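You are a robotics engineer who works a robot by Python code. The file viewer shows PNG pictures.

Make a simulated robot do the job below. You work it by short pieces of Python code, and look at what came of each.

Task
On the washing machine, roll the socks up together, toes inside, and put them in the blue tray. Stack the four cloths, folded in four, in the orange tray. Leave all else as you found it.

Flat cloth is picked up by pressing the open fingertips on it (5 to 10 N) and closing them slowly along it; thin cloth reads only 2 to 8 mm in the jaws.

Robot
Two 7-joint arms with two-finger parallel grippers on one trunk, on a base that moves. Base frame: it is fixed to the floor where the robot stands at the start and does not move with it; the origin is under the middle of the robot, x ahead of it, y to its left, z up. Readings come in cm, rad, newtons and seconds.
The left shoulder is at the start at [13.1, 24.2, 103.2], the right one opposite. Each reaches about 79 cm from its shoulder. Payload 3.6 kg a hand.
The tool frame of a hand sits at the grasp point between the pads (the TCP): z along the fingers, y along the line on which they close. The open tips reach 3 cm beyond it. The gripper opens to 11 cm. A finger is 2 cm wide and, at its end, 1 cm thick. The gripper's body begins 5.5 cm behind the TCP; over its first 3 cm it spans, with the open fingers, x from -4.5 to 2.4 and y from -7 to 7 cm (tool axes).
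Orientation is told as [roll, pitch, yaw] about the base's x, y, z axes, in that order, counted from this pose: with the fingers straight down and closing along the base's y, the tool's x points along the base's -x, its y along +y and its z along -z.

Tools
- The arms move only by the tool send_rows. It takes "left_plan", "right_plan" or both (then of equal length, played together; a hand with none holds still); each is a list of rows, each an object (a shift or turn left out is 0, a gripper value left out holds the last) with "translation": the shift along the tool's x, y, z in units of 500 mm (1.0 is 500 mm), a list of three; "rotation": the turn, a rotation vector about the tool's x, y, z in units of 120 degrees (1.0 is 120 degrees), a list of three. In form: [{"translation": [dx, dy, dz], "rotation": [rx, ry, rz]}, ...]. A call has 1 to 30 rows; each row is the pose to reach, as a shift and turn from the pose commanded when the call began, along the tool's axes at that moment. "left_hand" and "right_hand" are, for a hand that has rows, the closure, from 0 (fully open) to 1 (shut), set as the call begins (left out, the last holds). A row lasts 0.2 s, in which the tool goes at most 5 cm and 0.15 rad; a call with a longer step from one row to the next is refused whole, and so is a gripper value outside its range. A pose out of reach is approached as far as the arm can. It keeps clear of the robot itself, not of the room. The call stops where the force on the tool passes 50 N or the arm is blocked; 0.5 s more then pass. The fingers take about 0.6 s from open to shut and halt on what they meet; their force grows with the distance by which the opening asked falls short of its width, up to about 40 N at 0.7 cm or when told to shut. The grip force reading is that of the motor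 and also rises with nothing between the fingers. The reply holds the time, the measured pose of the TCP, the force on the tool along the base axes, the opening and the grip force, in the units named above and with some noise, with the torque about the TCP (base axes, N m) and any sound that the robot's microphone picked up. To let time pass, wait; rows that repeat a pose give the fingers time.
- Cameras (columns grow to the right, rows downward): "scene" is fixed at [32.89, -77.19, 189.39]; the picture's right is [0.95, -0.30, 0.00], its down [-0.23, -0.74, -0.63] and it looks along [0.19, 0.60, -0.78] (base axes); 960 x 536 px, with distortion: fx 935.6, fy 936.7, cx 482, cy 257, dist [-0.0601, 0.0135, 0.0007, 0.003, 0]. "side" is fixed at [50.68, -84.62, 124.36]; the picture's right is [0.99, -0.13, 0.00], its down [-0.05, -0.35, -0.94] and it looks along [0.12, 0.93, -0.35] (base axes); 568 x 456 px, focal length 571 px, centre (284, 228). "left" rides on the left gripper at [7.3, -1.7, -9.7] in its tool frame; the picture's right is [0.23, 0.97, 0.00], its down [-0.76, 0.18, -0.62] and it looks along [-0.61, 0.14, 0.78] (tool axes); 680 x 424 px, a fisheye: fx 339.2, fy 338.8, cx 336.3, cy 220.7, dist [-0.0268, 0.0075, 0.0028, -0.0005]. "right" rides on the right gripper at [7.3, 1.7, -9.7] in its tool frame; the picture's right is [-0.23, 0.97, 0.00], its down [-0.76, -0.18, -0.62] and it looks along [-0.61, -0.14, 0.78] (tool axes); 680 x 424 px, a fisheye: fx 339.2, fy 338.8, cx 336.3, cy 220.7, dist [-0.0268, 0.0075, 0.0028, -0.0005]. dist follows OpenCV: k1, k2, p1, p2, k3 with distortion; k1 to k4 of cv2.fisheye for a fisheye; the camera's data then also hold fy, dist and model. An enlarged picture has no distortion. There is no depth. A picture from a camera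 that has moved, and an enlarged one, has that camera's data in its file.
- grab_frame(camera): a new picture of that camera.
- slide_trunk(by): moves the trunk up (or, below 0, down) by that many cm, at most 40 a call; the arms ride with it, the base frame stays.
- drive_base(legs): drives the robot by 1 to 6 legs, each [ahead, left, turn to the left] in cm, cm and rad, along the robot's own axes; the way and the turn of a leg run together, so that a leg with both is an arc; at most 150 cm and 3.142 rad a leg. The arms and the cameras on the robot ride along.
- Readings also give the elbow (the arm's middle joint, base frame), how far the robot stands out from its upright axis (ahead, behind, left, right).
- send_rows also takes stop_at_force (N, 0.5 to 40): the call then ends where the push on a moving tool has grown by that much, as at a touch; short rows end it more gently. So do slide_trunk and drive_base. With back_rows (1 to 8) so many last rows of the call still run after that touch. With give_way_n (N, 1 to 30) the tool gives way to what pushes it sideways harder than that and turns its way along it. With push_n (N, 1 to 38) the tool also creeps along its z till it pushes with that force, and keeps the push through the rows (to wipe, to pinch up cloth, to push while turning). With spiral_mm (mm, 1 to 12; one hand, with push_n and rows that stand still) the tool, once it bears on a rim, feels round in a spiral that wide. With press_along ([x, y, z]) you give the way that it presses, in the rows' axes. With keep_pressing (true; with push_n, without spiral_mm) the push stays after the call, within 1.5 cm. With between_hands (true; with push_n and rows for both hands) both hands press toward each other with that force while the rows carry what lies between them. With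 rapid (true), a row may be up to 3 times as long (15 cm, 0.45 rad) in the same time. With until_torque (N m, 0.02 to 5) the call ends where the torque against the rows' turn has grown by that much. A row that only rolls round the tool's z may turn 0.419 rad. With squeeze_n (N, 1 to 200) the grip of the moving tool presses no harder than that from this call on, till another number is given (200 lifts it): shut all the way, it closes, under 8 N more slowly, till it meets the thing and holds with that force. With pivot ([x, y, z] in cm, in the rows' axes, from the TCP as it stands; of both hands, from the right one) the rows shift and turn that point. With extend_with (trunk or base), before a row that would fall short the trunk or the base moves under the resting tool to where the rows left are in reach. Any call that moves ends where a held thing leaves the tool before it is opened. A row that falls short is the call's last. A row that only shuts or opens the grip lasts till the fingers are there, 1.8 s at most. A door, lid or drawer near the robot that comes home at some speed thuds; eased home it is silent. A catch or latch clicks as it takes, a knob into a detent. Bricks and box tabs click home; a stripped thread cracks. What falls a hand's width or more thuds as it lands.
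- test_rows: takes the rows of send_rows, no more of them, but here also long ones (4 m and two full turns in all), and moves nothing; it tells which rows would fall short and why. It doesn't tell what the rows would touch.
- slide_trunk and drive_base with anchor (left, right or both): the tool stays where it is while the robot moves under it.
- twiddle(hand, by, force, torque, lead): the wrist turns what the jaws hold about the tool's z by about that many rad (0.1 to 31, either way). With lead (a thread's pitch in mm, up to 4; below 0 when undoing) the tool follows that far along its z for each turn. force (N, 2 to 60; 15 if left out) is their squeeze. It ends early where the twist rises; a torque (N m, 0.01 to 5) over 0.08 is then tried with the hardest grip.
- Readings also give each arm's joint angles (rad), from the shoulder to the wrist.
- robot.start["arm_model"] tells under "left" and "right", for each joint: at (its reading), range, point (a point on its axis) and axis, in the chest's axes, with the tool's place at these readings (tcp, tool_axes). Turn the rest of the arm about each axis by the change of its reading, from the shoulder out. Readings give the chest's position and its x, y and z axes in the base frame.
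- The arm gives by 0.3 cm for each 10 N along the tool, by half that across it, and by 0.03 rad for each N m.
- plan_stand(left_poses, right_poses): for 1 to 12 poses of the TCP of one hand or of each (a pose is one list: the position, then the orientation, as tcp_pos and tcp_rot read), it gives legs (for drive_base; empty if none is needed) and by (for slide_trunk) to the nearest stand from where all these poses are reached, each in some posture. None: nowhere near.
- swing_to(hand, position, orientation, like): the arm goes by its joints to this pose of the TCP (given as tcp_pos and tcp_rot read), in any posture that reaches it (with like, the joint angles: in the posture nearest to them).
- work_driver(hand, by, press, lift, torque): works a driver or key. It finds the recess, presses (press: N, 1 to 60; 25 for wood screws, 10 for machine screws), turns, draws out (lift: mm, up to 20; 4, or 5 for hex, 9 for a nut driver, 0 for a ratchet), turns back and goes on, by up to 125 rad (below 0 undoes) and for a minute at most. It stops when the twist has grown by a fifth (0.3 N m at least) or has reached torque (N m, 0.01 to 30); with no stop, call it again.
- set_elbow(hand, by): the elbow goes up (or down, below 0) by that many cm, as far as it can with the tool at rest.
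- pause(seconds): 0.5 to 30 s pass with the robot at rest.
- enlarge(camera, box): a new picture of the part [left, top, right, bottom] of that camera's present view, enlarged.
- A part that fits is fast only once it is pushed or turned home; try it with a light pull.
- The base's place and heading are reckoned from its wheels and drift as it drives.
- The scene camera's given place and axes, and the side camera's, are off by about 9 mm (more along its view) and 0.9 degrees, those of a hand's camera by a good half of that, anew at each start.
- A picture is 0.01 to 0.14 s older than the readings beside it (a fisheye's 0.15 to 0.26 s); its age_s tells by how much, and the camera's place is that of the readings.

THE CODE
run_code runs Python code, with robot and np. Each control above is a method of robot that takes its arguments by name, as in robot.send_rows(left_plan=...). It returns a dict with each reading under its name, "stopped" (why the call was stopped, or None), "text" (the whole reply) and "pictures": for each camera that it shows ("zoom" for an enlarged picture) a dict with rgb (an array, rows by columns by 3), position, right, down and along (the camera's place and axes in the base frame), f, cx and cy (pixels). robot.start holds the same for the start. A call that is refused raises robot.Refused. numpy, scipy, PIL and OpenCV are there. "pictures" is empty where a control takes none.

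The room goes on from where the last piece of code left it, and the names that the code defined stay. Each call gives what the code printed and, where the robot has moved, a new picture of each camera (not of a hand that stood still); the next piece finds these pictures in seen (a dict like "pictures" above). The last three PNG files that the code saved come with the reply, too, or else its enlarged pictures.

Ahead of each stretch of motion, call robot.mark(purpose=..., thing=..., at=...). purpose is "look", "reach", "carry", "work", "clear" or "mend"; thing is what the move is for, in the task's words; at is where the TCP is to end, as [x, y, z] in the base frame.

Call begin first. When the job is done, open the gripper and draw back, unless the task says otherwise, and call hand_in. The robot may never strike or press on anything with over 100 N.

Request:
begin()

```text
The code runs in /workdir/runs/start0.
time: 0.0
left_tcp_pos: [45.56, 11.97, 104.51]
left_tcp_rot: [0.005, 0.009, 0.003]
left_contact_force: [0.0, 0.0, 0.0]
left_moment: [0.0, 0.0, 0.0]
left_width: 11.0
left_gripper_force: 0.0
left_joint angles: [2.557, 0.572, -1.707, 1.873, 2.848, -2.011, 1.951]
left_elbow: [35.11, 38.59, 120.11]
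right_tcp_pos: [34.36, -22.96, 108.97]
right_tcp_rot: [0.0, -0.002, 0.0]
right_contact_force: [0.0, 0.0, 0.0]
right_moment: [0.0, 0.0, 0.0]
right_width: 11.0
right_gripper_force: 0.0
right_joint angles: [2.473, 0.969, -1.244, 2.194, -1.822, 2.581, -2.738]
right_elbow: [29.2, -48.28, 114.98]
trunk travel left (down, up): [-15.1, 61.2]
robot x, y, heading: [0.05, 0.16, 0.003]
stands out: [51.0, 27.0, 45.0, 55.0]
chest position: [11.27, -0.0, 103.77]
chest axes: [[0.9501, 0.0, -0.3118], [0.0, 1.0, 0.0001], [0.3118, -0.0001, 0.9501]]
at 0 s; pictures: scene, right, left, side
```

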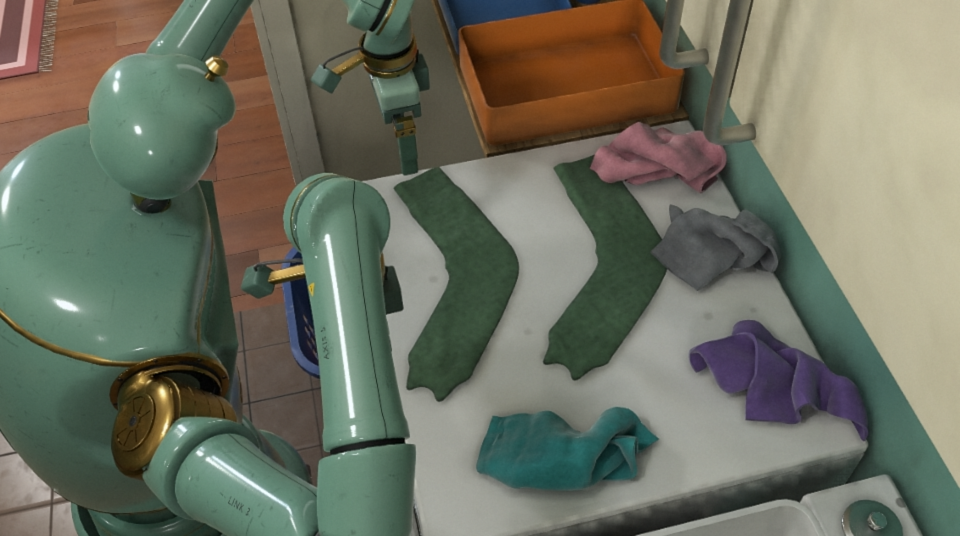

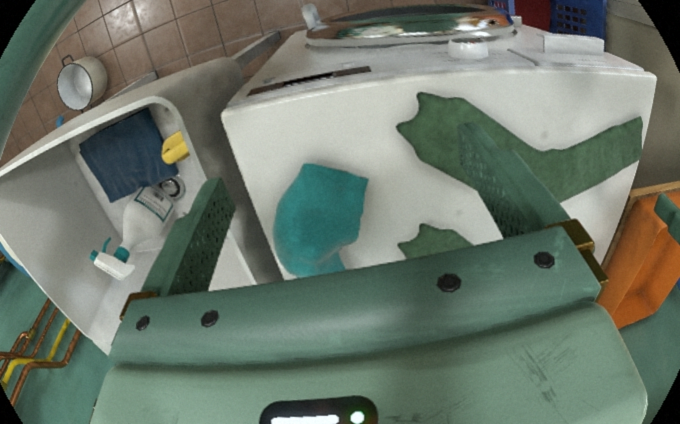

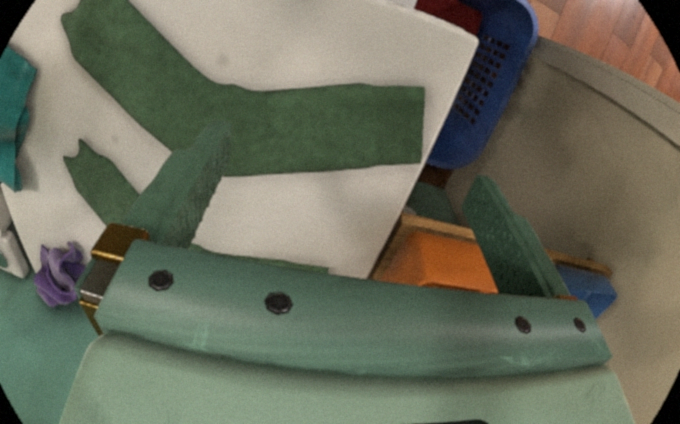

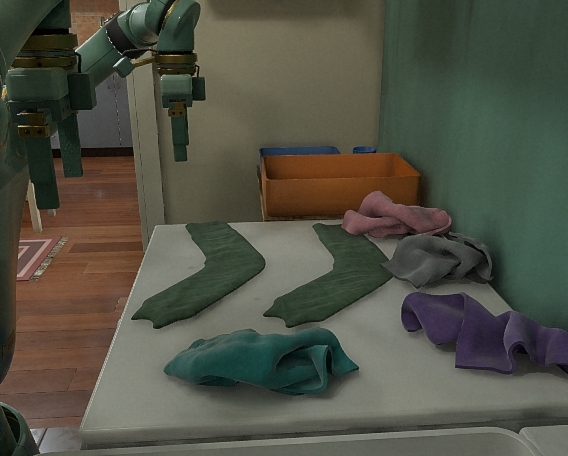

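```python
import json
print(robot.start.keys())
for k,v in robot.start['pictures'].items():
    print(k,{a:(b if a!='rgb' else b.shape) for a,b in v.items()})
print(json.dumps(robot.start['arm_model'],default=lambda o:o.tolist()))
r=robot.enlarge(camera='scene',box=[380,130,700,420])
print({a:(b if a!='rgb' else b.shape) for a,b in r['pictures']['zoom'].items()})
r=robot.enlarge(camera='scene',box=[560,90,900,460])
r=robot.enlarge(camera='scene',box=[400,0,760,200])
```

```text
dict_keys(['stopped', 'text', 'time', 'left_tcp_pos', 'left_tcp_rot', 'left_contact_force', 'left_moment', 'left_width', 'left_gripper_force', 'left_joint angles', 'left_elbow', 'right_tcp_pos', 'right_tcp_rot', 'right_contact_force', 'right_moment', 'right_width', 'right_gripper_force', 'right_joint angles', 'right_elbow', 'trunk travel left (down, up)', 'robot x, y, heading', 'stands out', 'chest position', 'chest axes', 'pictures', 'arm_model'])
scene {'position': array([ 32.89, -77.19, 189.39]), 'right': array([ 0.9541, -0.2996,  0.    ]), 'down': array([-0.2335, -0.7437, -0.6265]), 'along': array([ 0.1877,  0.5977, -0.7795]), 'f': 935.6, 'cx': 482.0, 'cy': 257.0, 'fy': 936.7, 'dist': array([-0.0601,  0.0135,  0.0007,  0.003 ,  0.    ]), 'model': 'radial', 'age_s': 0.096, 'rgb': (536, 960, 3)}
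right {'position': array([ 27.06, -21.29, 118.58]), 'right': array([2.288e-01, 9.735e-01, 7.000e-04]), 'down': array([ 0.76  , -0.1791,  0.6247]), 'along': array([ 0.6082, -0.1424, -0.7809]), 'f': 339.2, 'cx': 336.3, 'cy': 220.7, 'fy': 338.8, 'dist': array([-0.0268,  0.0075,  0.0028, -0.0005]), 'model': 'fisheye', 'age_s': 0.169, 'rgb': (424, 680, 3)}
left {'position': array([ 38.39,  10.28, 114.3 ]), 'right': array([-0.2292,  0.9733,  0.0076]), 'down': array([0.7668, 0.1758, 0.6174]), 'along': array([ 0.5995,  0.1474, -0.7867]), 'f': 339.2, 'cx': 336.3, 'cy': 220.7, 'fy': 338.8, 'dist': array([-0.0268,  0.0075,  0.0028, -0.0005]), 'model': 'fisheye', 'age_s': 0.243, 'rgb': (424, 680, 3)}
side {'position': array([ 50.68, -84.62, 124.36]), 'right': array([ 0.9911, -0.1333,  0.    ]), 'down': array([-0.0467, -0.3471, -0.9367]), 'along': array([ 0.1248,  0.9283, -0.3502]), 'f': 571.0, 'cx': 284.0, 'cy': 228.0, 'age_s': 0.104, 'rgb': (456, 568, 3)}
{"left": {"at": [2.55761, 0.57177, -1.70676, 1.87204, 2.84785, -2.01062, 1.95145], "range": [[-1.15192, 2.96706], [-0.40143, 2.56563], [-2.56563, 2.56563], [0.03491, 2.51327], [-2.86234, 2.86234], [-2.86234, 2.86234], [-3.00197, 3.00197]], "point": [[1.93, 17.37, 0.01], [1.93, 24.18, 0.01], [6.26, 29.24, 6.58], [17.57, 38.63, 22.99], [21.54, 30.6, 26.63], [26.49, 11.88, 29.53], [28.16, 11.91, 24.29]], "axis": [[0.0, -1.0, 0.0001], [-0.8346, 0.0, 0.5509], [-0.4633, -0.5411, -0.7018], [0.7865, 0.114, -0.607], [-0.2526, 0.9562, -0.1477], [-0.9195, 0.3162, 0.2335], [-0.3039, -0.0053, 0.9527]], "slides": [false, false, false, false, false, false, false], "tcp": [32.27, 11.98, 11.42], "tool_axes": [[-0.9527, -0.0035, -0.3039], [-0.0049, 1.0, 0.004], [0.3039, 0.0053, -0.9527]]}, "right": {"at": [2.47331, 0.96831, -1.24355, 2.19336, -1.82195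, 2.58152, -2.73825], "range": [[-1.15192, 2.96706], [-0.40143, 2.56563], [-2.56563, 2.56563], [0.03491, 2.51327], [-2.86234, 2.86234], [-2.86234, 2.86234], [-3.00197, 3.00197]], "point": [[1.93, -17.36, 0.01], [1.93, -24.16, 0.01], [5.21, -31.88, 4.18], [13.55, -48.3, 16.27], [14.61, -40.9, 22.39], [14.27, -22.95, 30.22], [16.0, -22.95, 25.0]], "axis": [[0.0, -1.0, 0.0001], [0.7853, 0.0, -0.6191], [0.3509, -0.8239, 0.4451], [-0.9076, -0.1821, 0.3783], [-0.0172, 0.9164, 0.3998], [-0.1651, 0.7965, -0.5817], [0.3144, -0.0001, -0.9493]], "slides": [false, false, false, false, false, false, false], "tcp": [20.25, -22.95, 12.18], "tool_axes": [[-0.9493, 0.0003, -0.3144], [0.0004, 1.0, 0.0], [0.3144, -0.0001, -0.9493]]}}
{'position': array([ 32.89, -77.19, 189.39]), 'right': array([ 0.9541, -0.2996,  0.    ]), 'down': array([-0.2335, -0.7437, -0.6265]), 'along': array([ 0.1877,  0.5977, -0.7795]), 'f': 1730.6, 'cx': 372.5, 'cy': 235.4, 'age_s': 0.096, 'rgb': (538, 960, 3)}
at 0 s; pictures: 002_zoom.png, 003_zoom.png, 004_zoom.png
```

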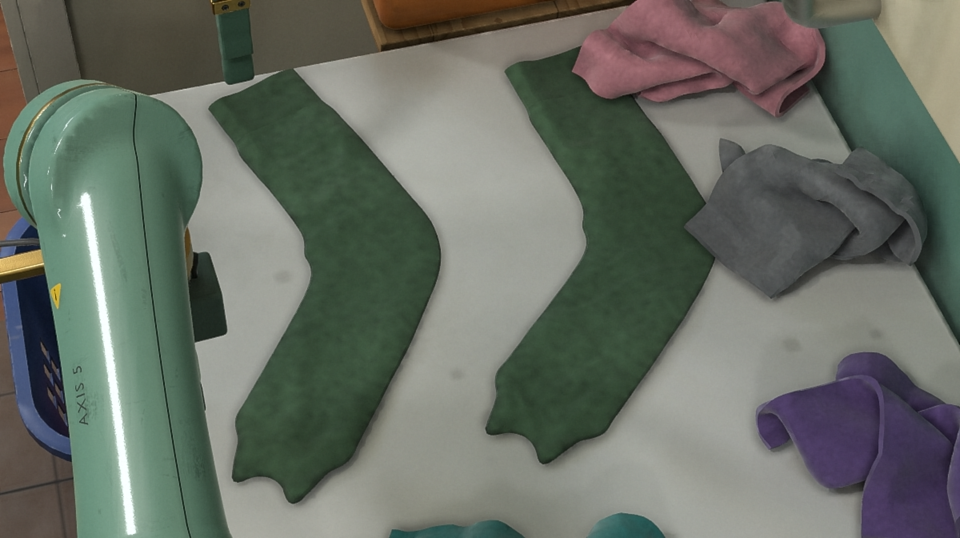

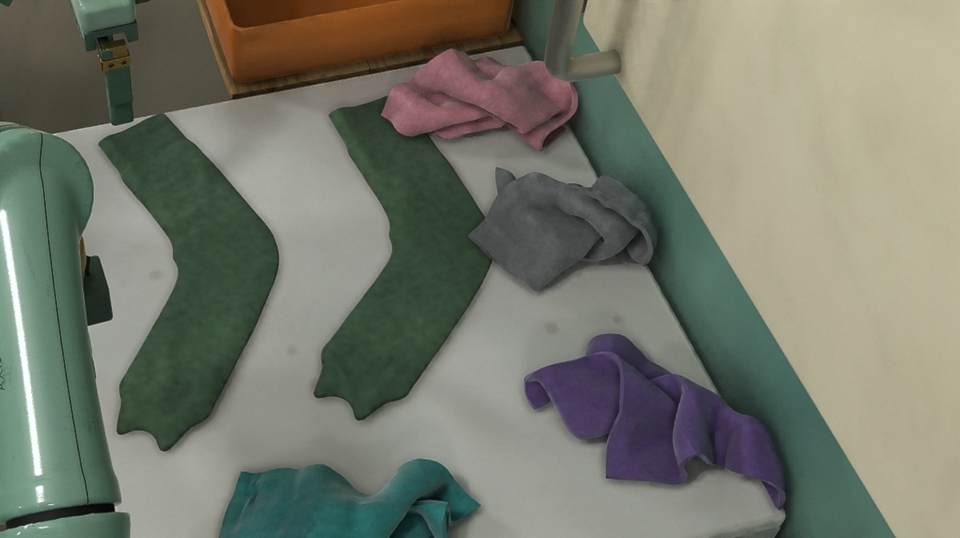

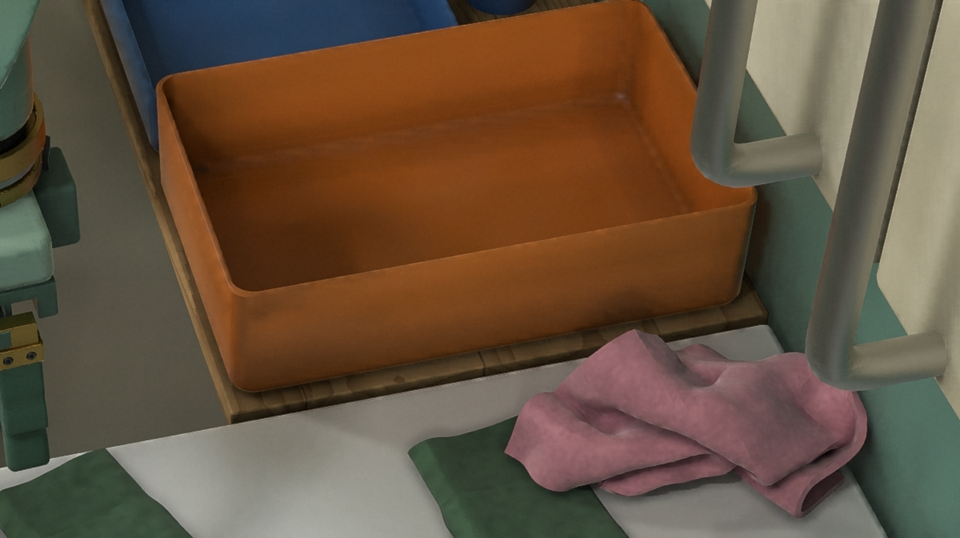

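```python
import cv2
from PIL import Image
from scipy.spatial.transform import Rotation as Rot
from scipy.optimize import least_squares
np.set_printoptions(precision=2,suppress=True,linewidth=160)
def Kof(p): return np.array([[p['f'],0,p['cx']],[0,p.get('fy',p['f']),p['cy']],[0,0,1.]])
def Rof(p): return np.array([p['right'],p['down'],p['along']],float)
def ray(p,uv):
    uv=np.array(uv,float).reshape(-1,1,2)
    m=p.get('model')
    if m=='fisheye': n=cv2.fisheye.undistortPoints(uv,Kof(p),np.array(p['dist'],float))
    elif m=='radial': n=cv2.undistortPoints(uv,Kof(p),np.array(p['dist'],float))
    else: n=cv2.undistortPoints(uv,Kof(p),None)
    n=n.reshape(-1,2); d=np.c_[n,np.ones(len(n))]@Rof(p)
    return d/np.linalg.norm(d,axis=1)[:,None]
def proj(p,X):
    X=np.array(X,float).reshape(-1,3); c=(X-p['position'])@Rof(p).T
    m=p.get('model'); K=Kof(p)
    if m=='fisheye':
        r=np.hypot(c[:,0],c[:,1])+1e-9; th=np.arctan2(r,c[:,2]); k=p['dist']
        td=th*(1+k[0]*th**2+k[1]*th**4+k[2]*th**6+k[3]*th**8); x=c[:,0]/r*td; y=c[:,1]/r*td
    else:
        x=c[:,0]/c[:,2]; y=c[:,1]/c[:,2]
        if m=='radial':
            k1,k2,p1,p2,k3=p['dist']; r2=x*x+y*y; g=1+k1*r2+k2*r2**2+k3*r2**3
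            x,y=x*g+2*p1*x*y+p2*(r2+2*x*x), y*g+p1*(r2+2*y*y)+2*p2*x*y
    return np.c_[K[0,0]*x+K[0,2],K[1,1]*y+K[1,2]]
def onz(p,uv,z):
    d=ray(p,uv); o=np.array(p['position']); return o+d*((z-o[2])/d[:,2])[:,None]
def tri(*obs):
    A=np.zeros((3,3));b=np.zeros(3);L=[]
    for p,uv in obs:
        d=ray(p,uv)[0];o=np.array(p['position']);M=np.eye(3)-np.outer(d,d);A+=M;b+=M@o;L.append((M,o))
    X=np.linalg.solve(A,b); return X,np.array([np.linalg.norm(M@(X-o)) for M,o in L])
S=robot.start['pictures']
sc,sd,lf,rt=S['scene'],S['side'],S['left'],S['right']
pts={'s1 cuffL':[(sc,(394,187)),(sd,(186,225)),(lf,(424,87))],
's1 cuffR':[(sc,(439,167)),(sd,(224,222)),(lf,(421,162))],
's1 toeL':[(sc,(407,389)),(sd,(132,319)),(rt,(418,93))],
's1 toeR':[(sc,(440,400)),(sd,(157,328)),(rt,(397,126))],
's2 toeL':[(sc,(544,363)),(sd,(263,315)),(rt,(421,224)),(lf,(80,139))],
's2 toeR':[(sc,(575,379)),(sd,(288,327)),(rt,(398,245)),(lf,(64,158))],
's2 cuffL':[(sc,(554,167)),(sd,(313,226))],
'or FL':[(sc,(490,109)),(sd,(268,181))],
'or FR':[(sc,(683,72)),(sd,(420,175))],
'or BL':[(sc,(459,30)),(sd,(261,157))],
'or BR':[(sc,(640,0)),(sd,(397,153))],
}
for k,v in pts.items(): print(k,*tri(*v), '| 2cam',*tri(*v[:2]))
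robot.enlarge(camera='side',box=[230,120,460,260])
robot.enlarge(camera='side',box=[100,180,568,450])
robot.enlarge(camera='left',box=[340,150,680,400])
```

```text
s1 cuffL [46.26 19.19 86.36] [2.88 0.62 2.4 ] | 2cam [47.32 16.22 88.33] [1.48 1.48]
s1 cuffR [53.97 22.26 85.14] [3.04 1.15 2.27] | 2cam [54.62 18.67 87.77] [1.72 1.72]
s1 toeL [ 40.1  -15.41  85.81] [2.11 0.74 1.59] | 2cam [ 40.93 -17.19  87.77] [1.16 1.16]
s1 toeR [ 43.62 -18.07  85.57] [2.2  0.87 1.67] | 2cam [ 44.37 -19.94  87.79] [1.22 1.22]
s2 toeL [ 57.66 -16.4   84.85] [2.77 1.31 0.96 1.61] | 2cam [ 58.16 -18.66  87.93] [1.47 1.47]
s2 toeR [ 60.69 -19.93  84.82] [2.73 1.32 0.92 1.57] | 2cam [ 61.05 -21.95  87.81] [1.52 1.52]
s2 cuffL [71.   13.51 87.99] [1.75 1.75] | 2cam [71.   13.51 87.99] [1.75 1.75]
or FL [63.45 21.43 94.74] [1.72 1.72] | 2cam [63.45 21.43 94.74] [1.72 1.72]
or FR [94.02 20.67 95.02] [1.93 1.93] | 2cam [94.02 20.67 95.02] [1.93 1.93]
or BL [64.09 40.33 95.07] [1.9 1.9] | 2cam [64.09 40.33 95.07] [1.9 1.9]
or BR [95.23 39.42 95.1 ] [1.74 1.74] | 2cam [95.23 39.42 95.1 ] [1.74 1.74]
at 0 s; pictures: 005_zoom.png, 006_zoom.png, 007_zoom.png
```

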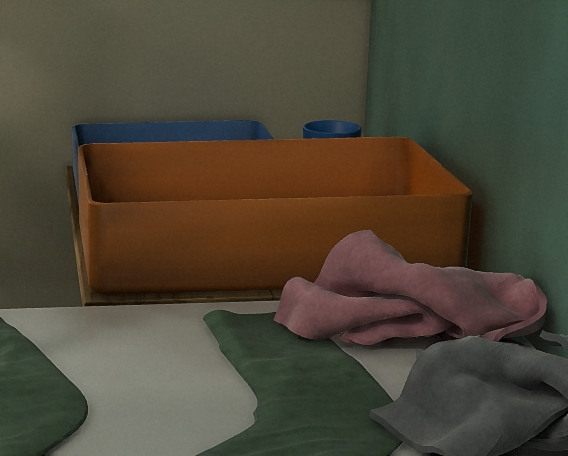

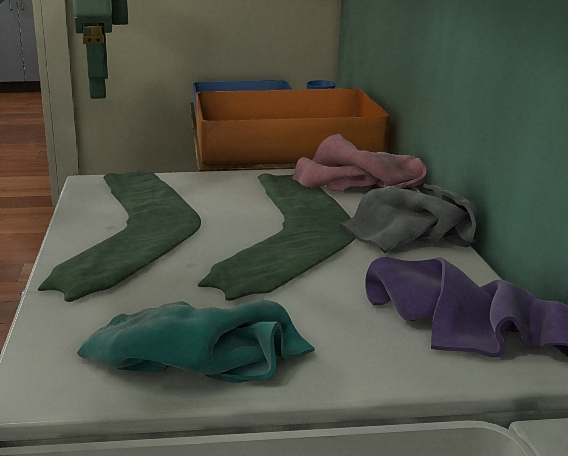

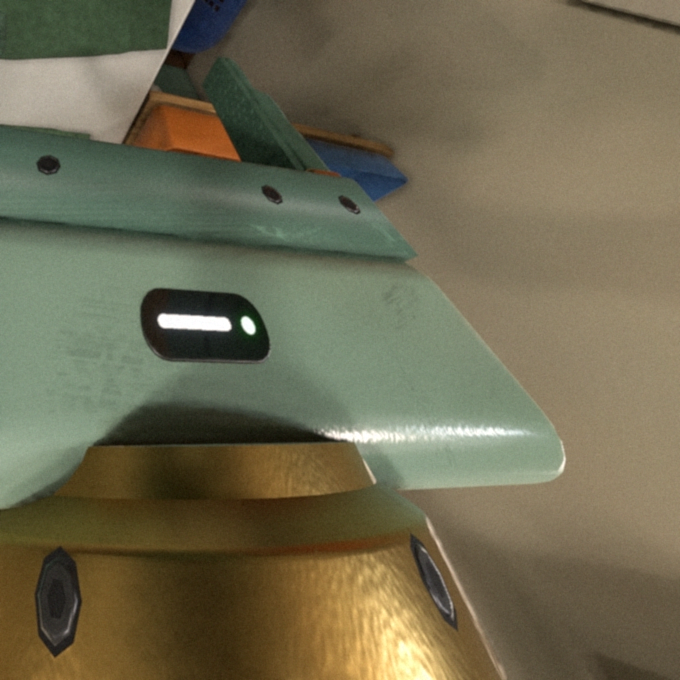

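```python
def save(name,img): Image.fromarray(np.ascontiguousarray(img)).save(name)
def zoom(cam,box): return robot.enlarge(camera=cam,box=box)['pictures']['zoom']
Z={}
Z['sd_hands']=zoom('side',[0,60,220,236])
Z['sc_hand']=zoom('scene',[330,80,510,200])
Z['sd_socks']=zoom('side',[110,200,400,350])
for k,v in Z.items(): print(k,v['rgb'].shape,v['f'],v['cx'],v['cy'])
def toolR(rpy): return Rot.from_euler('xyz',rpy).as_matrix()@np.diag([-1,1,-1.])
for h in ['left','right']:
    R=toolR(robot.start[h+'_tcp_rot']);p=np.array(robot.start[h+'_tcp_pos'])
    for sy in(-1,1):
        X=p+R@[0,sy*6,3]
        print(h,sy,X,proj(Z['sd_hands'],X),proj(Z['sc_hand'],X), proj(S[h],X))
```

```text
sd_hands (456, 568, 3) 1474.3 733.2 434.5
sc_hand (538, 960, 3) 4167.4 758.1 791.3
sd_socks (456, 568, 3) 1118.4 340.8 135.9
left -1 [ 45.55   5.99 101.48] [[456.63 276.92]] [[314.48 454.84]] [[201.14 148.19]]
left 1 [ 45.52  17.98 101.54] [[463.1  233.35]] [[220.8  181.48]] [[456.97 198.56]]
right -1 [ 34.37 -28.96 105.97] [[113.01 399.48]] [[ 180.72 1501.85]] [[214.48 200.76]]
right 1 [ 34.37 -16.96 105.97] [[180.71 313.92]] [[  73.7  1084.41]] [[471.33 149.56]]
at 0 s; pictures: 008_zoom.png, 009_zoom.png, 010_zoom.png
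```

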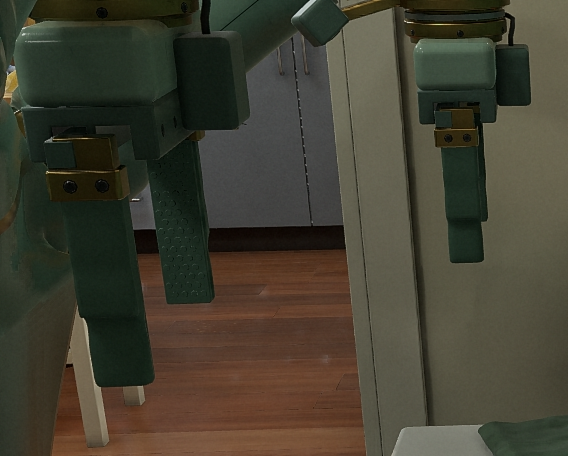

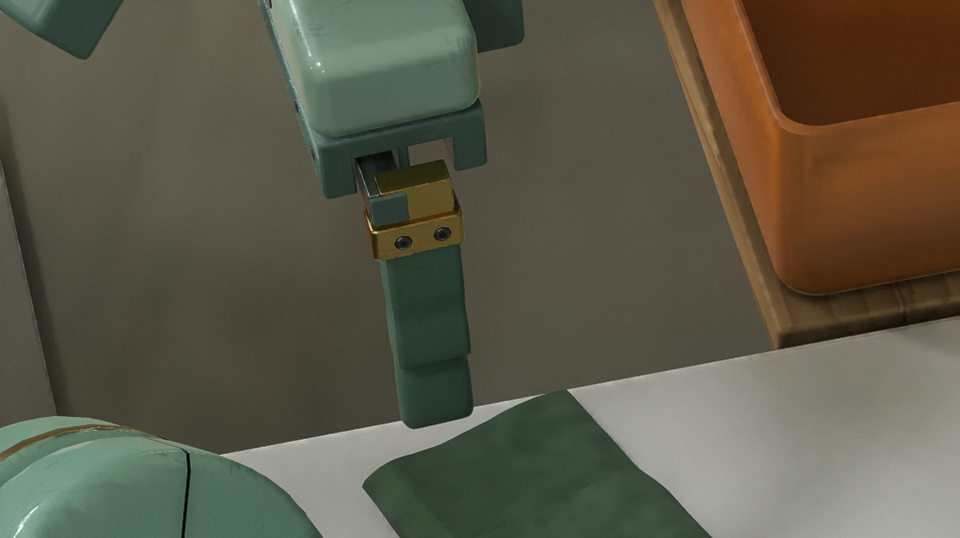

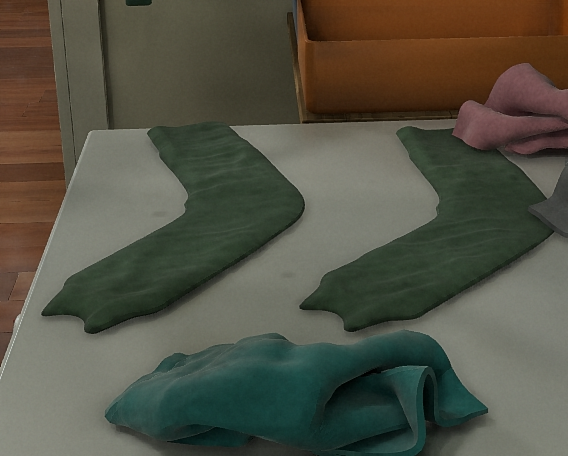

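```python
def up(p,box,s):
    im=p['rgb'][box[1]:box[3],box[0]:box[2]]
    return cv2.resize(im,None,fx=s,fy=s,interpolation=cv2.INTER_CUBIC)
for h in ['left','right']:
    R=toolR(robot.start[h+'_tcp_rot']);p=np.array(robot.start[h+'_tcp_pos'])
    im=up(S[h],[0,0,680,300],2).copy()
    for sy in(-1,1):
      for x in(-1,1):
        for y in (5.5,6.5):
          X=p+R@[x,sy*y,3]; uv=proj(S[h],X)[0]; print(h,x,sy*y,uv)
          cv2.circle(im,tuple(int(a) for a in uv*2),3,(255,0,0),-1)
    save(h+'_ov.png',im)
```

```text
left -1 -5.5 [210.96 169.17]
left -1 -6.5 [190.86 165.82]
left 1 -5.5 [212.66 129.3 ]
left 1 -6.5 [191.22 126.22]
left -1 5.5 [439.95 212.79]
left -1 6.5 [457.28 216.5 ]
left 1 5.5 [456.37 179.12]
left 1 6.5 [474.25 183.86]
right -1 -5.5 [231.63 214.96]
right -1 -6.5 [214.29 218.68]
right 1 -5.5 [214.95 181.32]
right 1 -6.5 [197.07 186.08]
right -1 5.5 [461.49 170.65]
right -1 6.5 [481.7  167.21]
right 1 5.5 [459.7  130.64]
right 1 6.5 [481.28 127.45]
at 0 s; pictures: left_ov.png, right_ov.png
```

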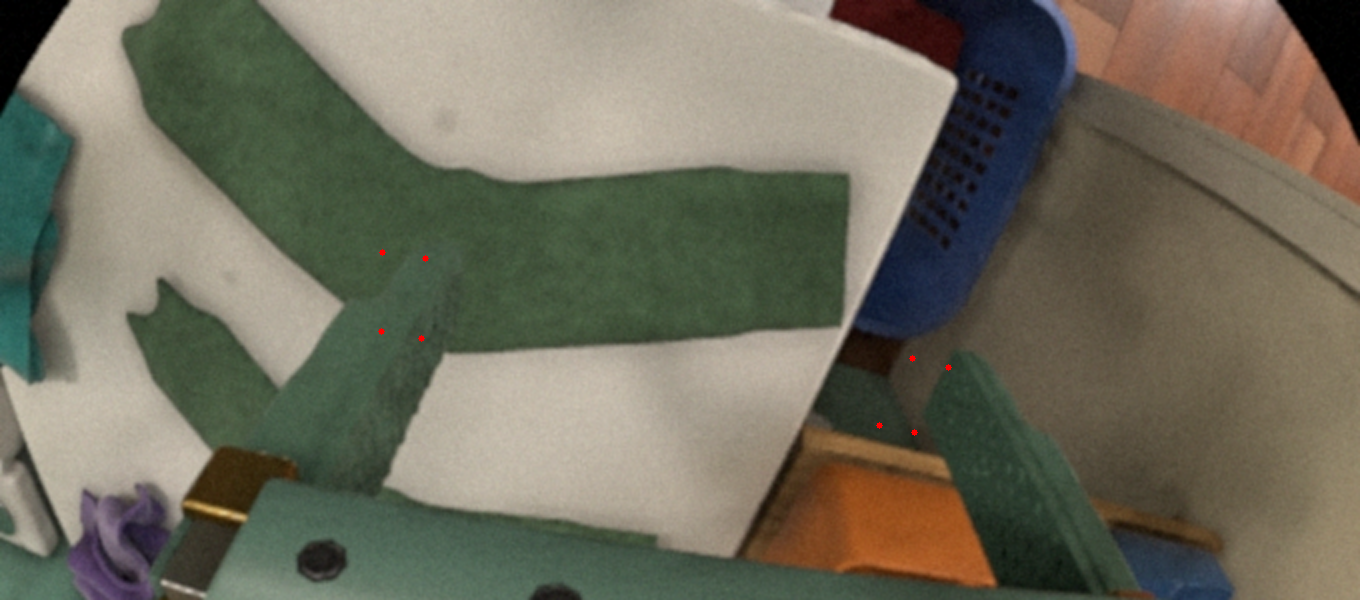

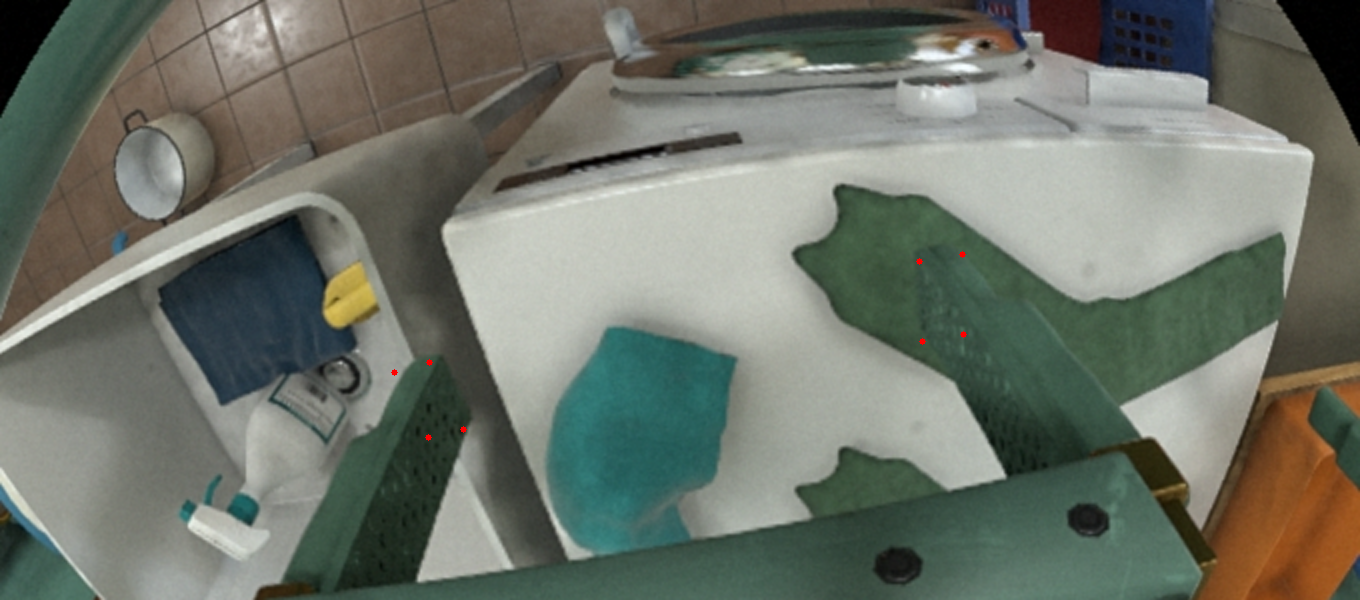

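```python
Z['sc1']=dict(position=sc['position'],right=sc['right'],down=sc['down'],along=sc['along'],f=1730.6,cx=372.5,cy=235.4)
CORR={c:np.zeros(6) for c in ['scene','side','left','right']}
def fix(p,cam,c=None):
    c=CORR[cam] if c is None else c
    R=Rof(p); q=dict(p); q['position']=np.array(p['position'])+R.T@c[:3]
    Rn=Rot.from_rotvec(c[3:]).as_matrix()@R; q['right'],q['down'],q['along']=Rn; return q
OBS=[]  # (cam, pic, name, uv, sigma)
def add(cam,p,d,s=1,sig=1.5):
    for k,uv in d.items(): OBS.append((cam,p,k,np.array(uv)/s,sig))
add('scene',Z['sc1'],dict(c1L=(209,106),c1R=(293,69),t1L=(233,479),t1R=(294,502),t2L=(486,431),t2R=(543,463),c2L=(505,70),sp1=(283,276),sp2=(457,374),gr=(684,228)),sig=2)
add('scene',sc,dict(orFL=(490,109),orFR=(683,72),orBL=(459,30),teal=(659,439)),sig=2)
add('side',sd,dict(orFL=(268,181),orFR=(420,175),orBL=(261,157),mFR=(80,430)),sig=2)
add('side',Z['sd_socks'],dict(c1L=(147,131),c1R=(222,123),t1L=(41,314),t1R=(89,333),t2L=(299,306),t2R=(348,331),c2L=(397,131),sp1=(160,212),sp2=(289,274),gr=(528,208),teal=(488,411),mFL=(90,131)),sig=2)
add('left',lf,dict(c1L=(849,175),c1R=(841,324),t2L=(162,278),t2R=(126,315),t1R=(123,38),sp1=(445,121),sp2=(229,276),mFL=(957,78),c2L=(657,537)),2,1.5)
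add('right',rt,dict(t1L=(838,185),t1R=(793,256),t2L=(843,448),t2R=(796,490),sp1=(1089,270),sp2=(918,427),c1L=(1282,234),mFL=(1312,152),mFR=(444,228)),2,1.5)
def tp(r,h,v): return np.array(r[h+'_tcp_pos'])+toolR(r[h+'_tcp_rot'])@np.array(v,float)
st=robot.start
KN={'Ln':(tp(st,'left',[0,-6.3,3]),.35),'Rn':(tp(st,'right',[0,-6.3,3]),.35),'Rf':(tp(st,'right',[0,5.5,3]),.35),
'La':(tp(st,'left',[1,5.5,3]),.12),'Lb':(tp(st,'left',[-1,5.5,3]),.15),'Lc':(tp(st,'left',[1,-5.5,3]),.15),
'Ra':(tp(st,'right',[1,-5.5,3]),.12),'Rb':(tp(st,'right',[-1,-5.5,3]),.15),'Rc':(tp(st,'right',[1,5.5,3]),.15)}
add('scene',Z['sc_hand'],dict(Ln=(438,421)),sig=3)
add('side',Z['sd_hands'],dict(Ln=(467,262),Rn=(126,385),Rf=(190,303)),sig=2)
add('left',lf,dict(La=(953,352),Lb=(924,415),Lc=(453,245)),2,2)
add('right',rt,dict(Ra=(441,355),Rb=(472,415),Rc=(917,248)),2,2)
FLAT={'sp1':0,'sp2':0,'mFL':-0.1,'mFR':-0.1,'c1L':.4,'c1R':.4,'t1L':.4,'t1R':.4,'t2L':.4,'t2R':.4,'c2L':.4}
def BA(ztab=None):
    names=sorted({o[2] for o in OBS}); cams=list(CORR)
    X0=[]
    for n in names:
        ob=[(fix(o[1],o[0]),o[3]) for o in OBS if o[2]==n]
        X0.append(KN[n][0] if n in KN else tri(*ob)[0])
    def res(x):
        C={c:x[6*i:6*i+6] for i,c in enumerate(cams)}; zt=x[24]; P=dict(zip(names,x[25:].reshape(-1,3))); r=[]
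        for cam,p,n,uv,s in OBS: r+=list((proj(fix(p,cam,C[cam]),P[n])[0]-uv)/s)
        for c in cams:
            k=1 if c in('scene','side') else .6
            r+=list(C[c][:3]/(np.array([.7,.7,1.2])*k))+list(C[c][3:]/(np.radians(.7)*k))
        for n,(X,s) in KN.items():
            if n in P: r+=list((P[n]-X)/s)
        for n,dz in FLAT.items(): r.append((P[n][2]-zt-dz)/.25)
        if ztab: r.append((zt-ztab)/.15)
        return np.array(r)
    s=least_squares(res,np.r_[np.concatenate([CORR[c] for c in cams]),86,np.ravel(X0)],loss='soft_l1')
    for i,c in enumerate(cams): CORR[c]=s.x[6*i:6*i+6]; print(c,CORR[c][:3],np.degrees(CORR[c][3:]))
    print('ztab',s.x[24],'cost',s.cost); P=dict(zip(names,s.x[25:].reshape(-1,3)))
    return P,s.x[24]
P,ZT=BA()
for k,v in P.items(): print(k,v)
```

```text
scene [-0.04  0.02  1.09] [0.55 1.7  0.06]
side [ 0.03  0.1  -0.28] [ 0.67  0.38 -0.12]
left [-0.66  0.11  0.33] [0.43 0.74 0.23]
right [-0.14  0.37 -0.41] [-0.34 -0.11 -0.11]
ztab 84.7357052253883 cost 12.140385023972446
La [ 44.55  17.49 101.57]
Lb [ 46.45  17.57 101.54]
Lc [ 44.6    6.4  101.53]
Ln [ 45.55   5.7  101.37]
Ra [ 33.39 -28.46 105.98]
Rb [ 35.3  -28.45 105.93]
Rc [ 33.28 -17.43 105.94]
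Rf [ 34.35 -17.5  105.82]
Rn [ 34.42 -29.26 105.92]
c1L [44.82 18.93 85.3 ]
c1R [52.28 21.18 85.05]
c2L [68.95 15.56 85.25]
gr [76.27 -4.49 85.81]
mFL [38.88 22.51 84.42]
mFR [ 36.04 -36.37  84.68]
orBL [61.88 43.29 92.17]
orFL [61.4  23.79 92.12]
orFR [92.13 22.41 92.47]
sp1 [46.31  0.94 84.76]
sp2 [ 56.03 -11.37  84.83]
t1L [ 38.62 -15.19  85.09]
t1R [ 42.19 -18.18  85.1 ]
t2L [ 56.41 -16.61  85.09]
t2R [ 59.34 -20.26  85.1 ]
teal [ 66.08 -31.42  85.81]
at 0 s; pictures: none, as the robot has not moved
```

```python
ZT=84.9
def ortho(p,z=None,xr=(30,104),yr=(-44,30),s=12,grid=True):
    # picture: up = +x , left = +y
    z=ZT+.3 if z is None else z
    xs=np.arange(xr[1],xr[0],-1/s); ys=np.arange(yr[1],yr[0],-1/s)
    XX,YY=np.meshgrid(xs,ys,indexing='ij')
    uv=proj(p,np.c_[XX.ravel(),YY.ravel(),np.full(XX.size,z)]).reshape(*XX.shape,2).astype(np.float32)
    im=cv2.remap(p['rgb'],uv[...,0],uv[...,1],cv2.INTER_CUBIC)
    if grid:
        ov=im.copy()
        for x in range(int(np.ceil(xr[0]/5))*5,int(xr[1])+1,5):
            v=int(round((xr[1]-x)*s)); cv2.line(ov,(0,v),(im.shape[1],v),(255,255,0),1)
        for y in range(int(np.ceil(yr[0]/5))*5,int(yr[1])+1,5):
            u=int(round((yr[1]-y)*s)); cv2.line(ov,(u,0),(u,im.shape[0]),(255,255,0),1)
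        im=cv2.addWeighted(ov,.25,im,.75,0)
        for x in range(int(np.ceil(xr[0]/5))*5,int(xr[1])+1,5):
            cv2.putText(im,str(x),(2,int((xr[1]-x)*s)+4),0,.42,(255,255,0),1)
        for y in range(int(np.ceil(yr[0]/5))*5,int(yr[1])+1,5):
            cv2.putText(im,str(y),(int((yr[1]-y)*s)-10,12),0,.42,(255,255,0),1)
    return im
def fz(cam,box): return fix(zoom(cam,box),cam)
def gam(im,g=.75): return (255*(im/255.)**g).astype(np.uint8)
p=fix(sc,'scene')
save('top.png',gam(ortho(p,xr=(28,102),yr=(-44,50),s=12)))
# cabinet handles etc
print(onz(p,[(866,443),(690,121),(416,512)],ZT))
```

```text
[[ 90.27 -39.    84.9 ]
 [ 93.    19.05  84.9 ]
 [ 35.75 -31.51  84.9 ]]
at 0 s; pictures: top.png
```

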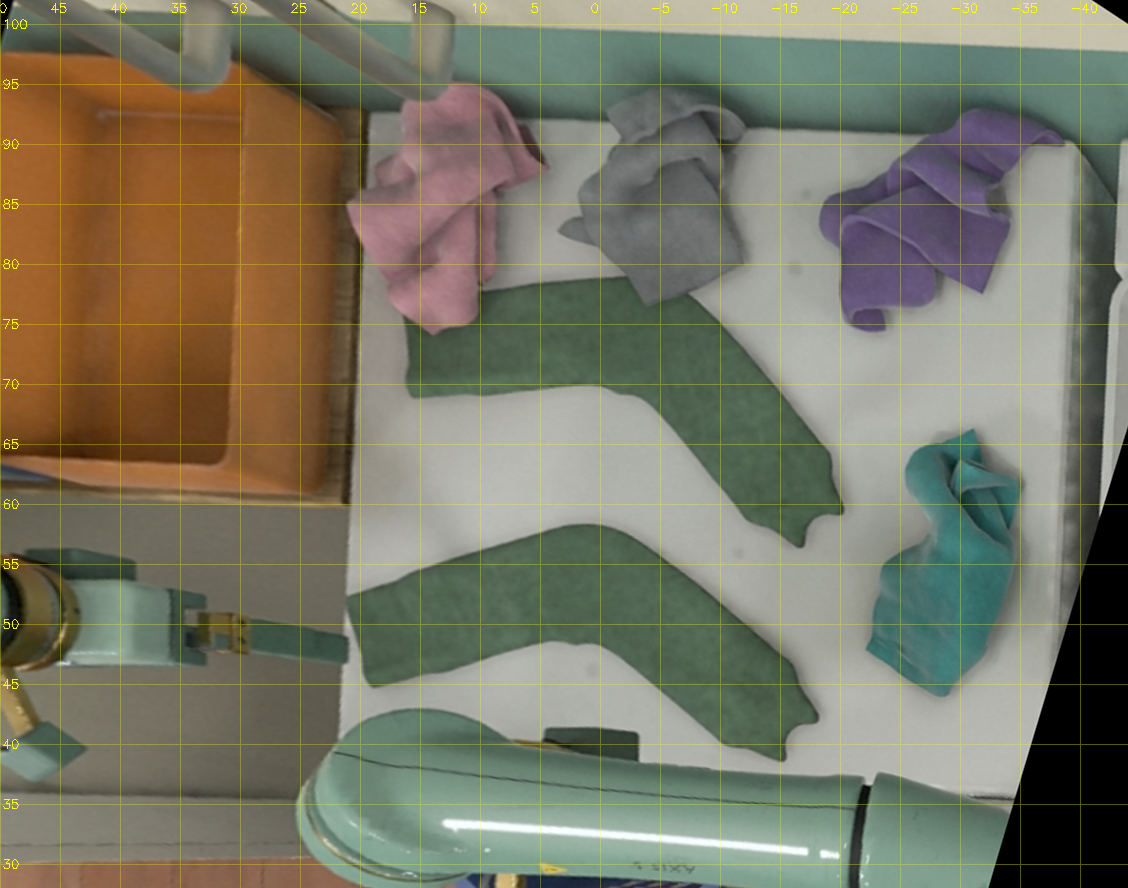

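```python
import time
a=fz('side',[120,280,220,345]); b=fz('scene',[395,330,555,420]); c=fz('scene',[530,120,690,210])
save('a.png',gam(a['rgb'],.6)); save('b.png',gam(b['rgb'],.6)); save('c.png',gam(c['rgb'],.6))
print(robot.plan_stand(left_poses=[[73,13,88,0,0,0]],right_poses=[[61,-15,88,0,0,0]]))
print([m for m in dir(robot) if not m.startswith('_')])
```

```text
{'stopped': None, 'text': 'legs: [[0.0, -7.5, 0.0]]\nby: -10.0', 'legs': [[0.0, -7.5, 0.0]], 'by': -10.0, 'pictures': {}}
['Refused', 'start']
at 0 s; pictures: scene, side, a.png, b.png, c.png
```

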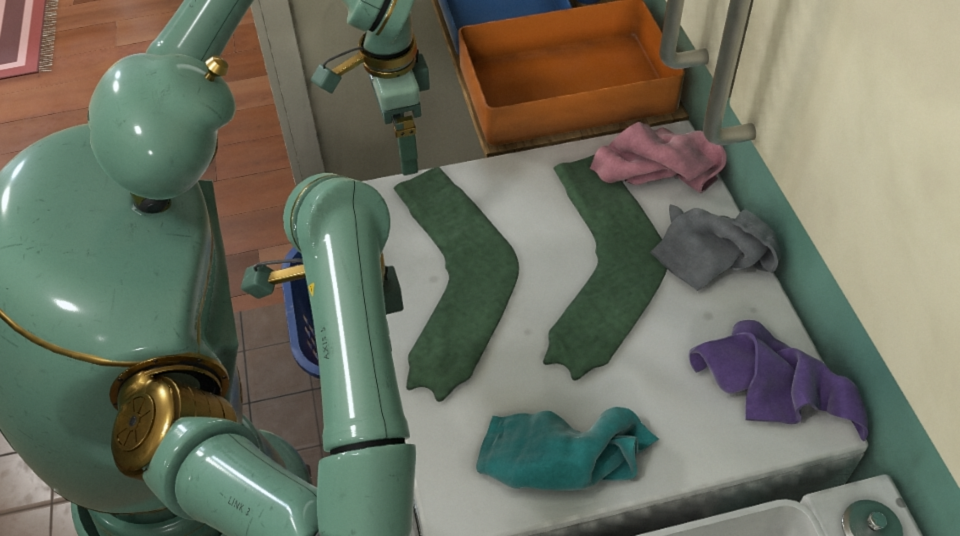

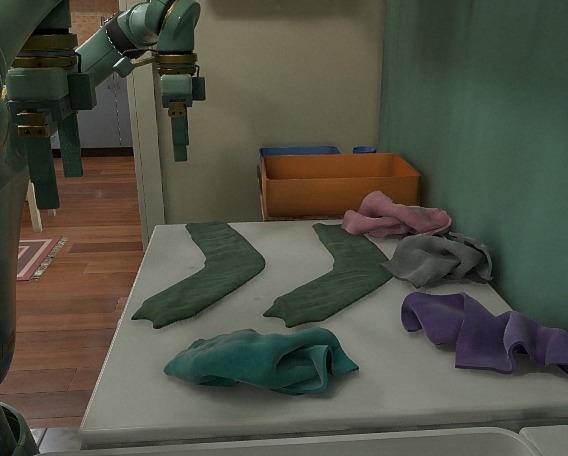

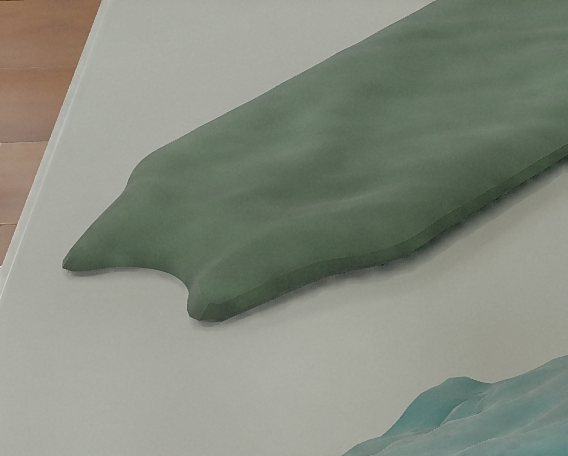

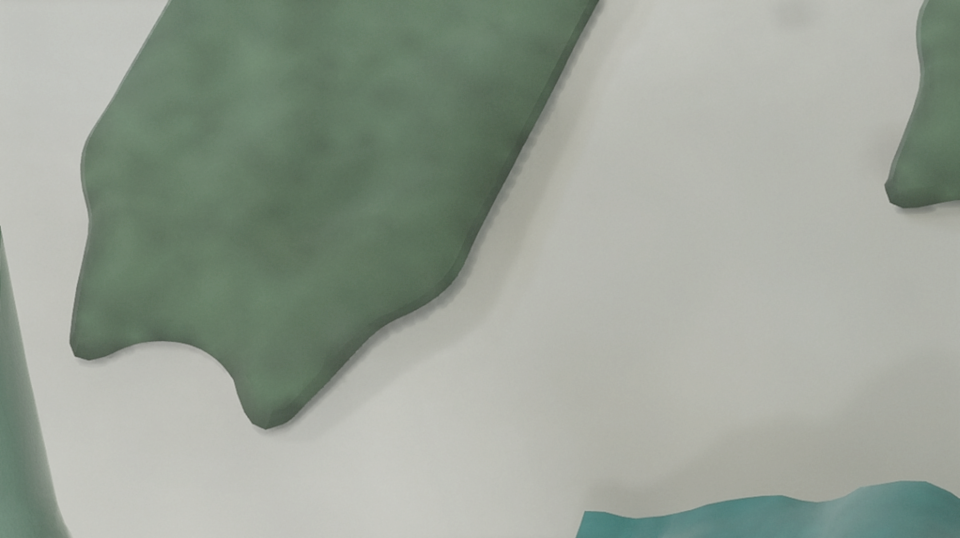

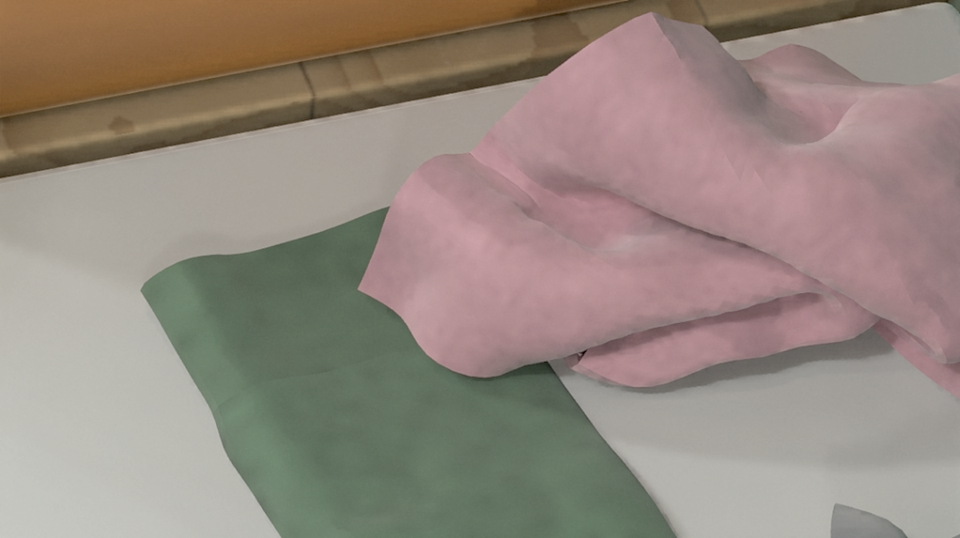

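```python
from scipy.interpolate import PchipInterpolator, CubicSpline
from scipy.spatial.transform import Slerp
H=('left','right'); LAST=dict(robot.start)
CP={h:(np.array(LAST[h+'_tcp_pos'],float),toolR(LAST[h+'_tcp_rot'])) for h in H}
D=np.radians
def ori(yaw=0,lean=0,roll=0):
    # degrees. lean>0: fingers point toward local +x ; roll>0: fingers point toward local +y ; then yaw about z
    return Rot.from_euler('z',D(yaw)).as_matrix()@Rot.from_euler('y',-D(lean)).as_matrix()@Rot.from_euler('x',D(roll)).as_matrix()@np.diag([-1,1,-1.])
def rpy(R): return Rot.from_matrix(R@np.diag([-1,1,-1.])).as_euler('xyz')
def tip(p,R): return (np.array(p,float)-3*R[:,2],R)   # TCP pose from the fingertip midpoint
def ang(A,B): return np.linalg.norm(Rot.from_matrix(A.T@B).as_rotvec())
def dense(wps,N=600):
    # wps: dict hand -> equally long lists of (pos,R); smooth common parametrisation
    n=len(next(iter(wps.values())))
    seg=np.array([max(max(np.linalg.norm(np.array(w[i+1][0])-w[i][0])/5,ang(w[i][1],w[i+1][1])/.15) for w in wps.values()) for i in range(n-1)])+1e-3
    t=np.r_[0,np.cumsum(seg)]; u=np.linspace(0,t[-1],N); out={}
    for h,w in wps.items():
        Pp=PchipInterpolator(t,np.array([a[0] for a in w],float))(u)
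        Rr=Slerp(t,Rot.from_matrix([a[1] for a in w]))(np.clip(u,0,t[-1]))
        out[h]=(Pp,Rr)
    return out
def path(left=None,right=None,v=3.5,w=.13,ease=True,start=None):
    start=start or CP
    wps={h:[start[h]]+[(np.array(p,float),R) for p,R in x] for h,x in (('left',left),('right',right)) if x}
    d=dense(wps); c=0
    for h,(Pp,Rr) in d.items():
        c=np.maximum(c,np.maximum(np.linalg.norm(np.diff(Pp,axis=0),axis=1)/v,(Rr[:-1].inv()*Rr[1:]).magnitude()/w))
    s=np.r_[0,np.cumsum(c+1e-9)]; L=s[-1]
    n=max(1,int(np.ceil(L+(1.0 if ease and L>1.5 else 0))))
    st=np.ones(n)
    if ease and L>1.5: st[0]=.55; st[-1]=.45
    q=np.cumsum(st)/st.sum()*L; idx=np.clip(np.searchsorted(s,q-1e-9),0,len(s)-1); idx[-1]=len(s)-1
    return {h:[(Pp[i],Rr[i].as_matrix()) for i in idx] for h,(Pp,Rr) in d.items()}
def rows(h,poses):
    p0,R0=CP[h]
    return [dict(translation=(R0.T@(p-p0)/50).tolist(),rotation=(Rot.from_matrix(R0.T@R).as_rotvec()/D(120)).tolist()) for p,R in poses]
def meas(h,r=None):
    r=r or LAST; return np.array(r[h+'_tcp_pos'],float),toolR(r[h+'_tcp_rot'])
def show(r,hs=H):
    for h in hs:
        print(' ',h,np.array(r[h+'_tcp_pos']),'rpy',np.degrees(r[h+'_tcp_rot']).round(0),'F',r[h+'_contact_force'],'w',r[h+'_width'],'g',r[h+'_gripper_force'])
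    if r.get('stopped'): print('  STOPPED:',r['stopped'])
def take(r,resync=()):
    LAST.update({k:v for k,v in r.items() if k!='pictures'})
    for h in H:
        if h+'_tcp_pos' not in r: continue
        p,R=meas(h,r)
        if h in resync or np.linalg.norm(p-CP[h][0])>.6 or ang(R,CP[h][1])>.04:
            if h not in resync: print('  resync',h,p-CP[h][0],round(ang(R,CP[h][1]),3))
            F=np.array(r[h+'_contact_force'],float); Ft=R.T@F
            keepR=CP[h][1] if ang(R,CP[h][1])<.02 else R
            CP[h]=(p-(R@(Ft*[.015,.015,.03]) if np.linalg.norm(F)>3 else 0),keepR)
def clo(w): return float(np.clip(1-w/11,0,1))
def play(pl,lw=None,rw=None,quiet=False,**kw):
    n=len(next(iter(pl.values()))); k=int(np.ceil(n/30)); cuts=np.linspace(0,n,k+1).astype(int); t0=time.time()
    for a,b in zip(cuts[:-1],cuts[1:]):
        args={h+'_plan':rows(h,x[a:b]) for h,x in pl.items()}
        if lw is not None: args['left_hand']=clo(lw)
        if rw is not None: args['right_hand']=clo(rw)
        r=robot.send_rows(**args,**kw)
        for h,x in pl.items(): CP[h]=x[b-1]
        take(r,resync=list(pl) if (r['stopped'] or 'push_n' in kw or 'extend_with' in kw) else ())
        if r['stopped']: break
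    if not quiet: print('t',r['time'],'rows',n,'wall',round(time.time()-t0)); show(r,list(pl))
    return r
def go(left=None,right=None,v=3.5,w=.13,ease=True,**kw): return play(path(left,right,v,w,ease),**kw)
def hold(hs,n=1,**kw): return play({h:[CP[h]]*n for h in hs},**kw)
def test(left=None,right=None):
    pl=path(left,right,v=4.9,w=.149,ease=False); n=len(next(iter(pl.values())))
    idx=np.unique(np.linspace(0,n-1,min(n,30)).round().astype(int))
    r=robot.test_rows(**{h+'_plan':rows(h,[x[i] for i in idx]) for h,x in pl.items()}); print(r['text']); return r
for ln in (0,10,20):
    print('lean',ln)
    test(left=[tip([72,8,92],ori(0,ln)),tip([72,8,85.3],ori(0,ln))],right=[tip([62.5,-14,92],ori(-38,ln/2)),tip([62.5,-14,85.3],ori(-38,ln/2))])
```

```text
lean 0
left hand would fall short: row 7, 8, 9 (row 7: the arm is stretched; short by 3.5 cm and 0.0 rad; the last pose is in reach with the trunk moved by -5.0 cm; with extend_with the robot looks for a place from which the rows are in reach)
lean 10
every row is in reach
lean 20
every row is in reach
at 0 s; pictures: scene, side
```

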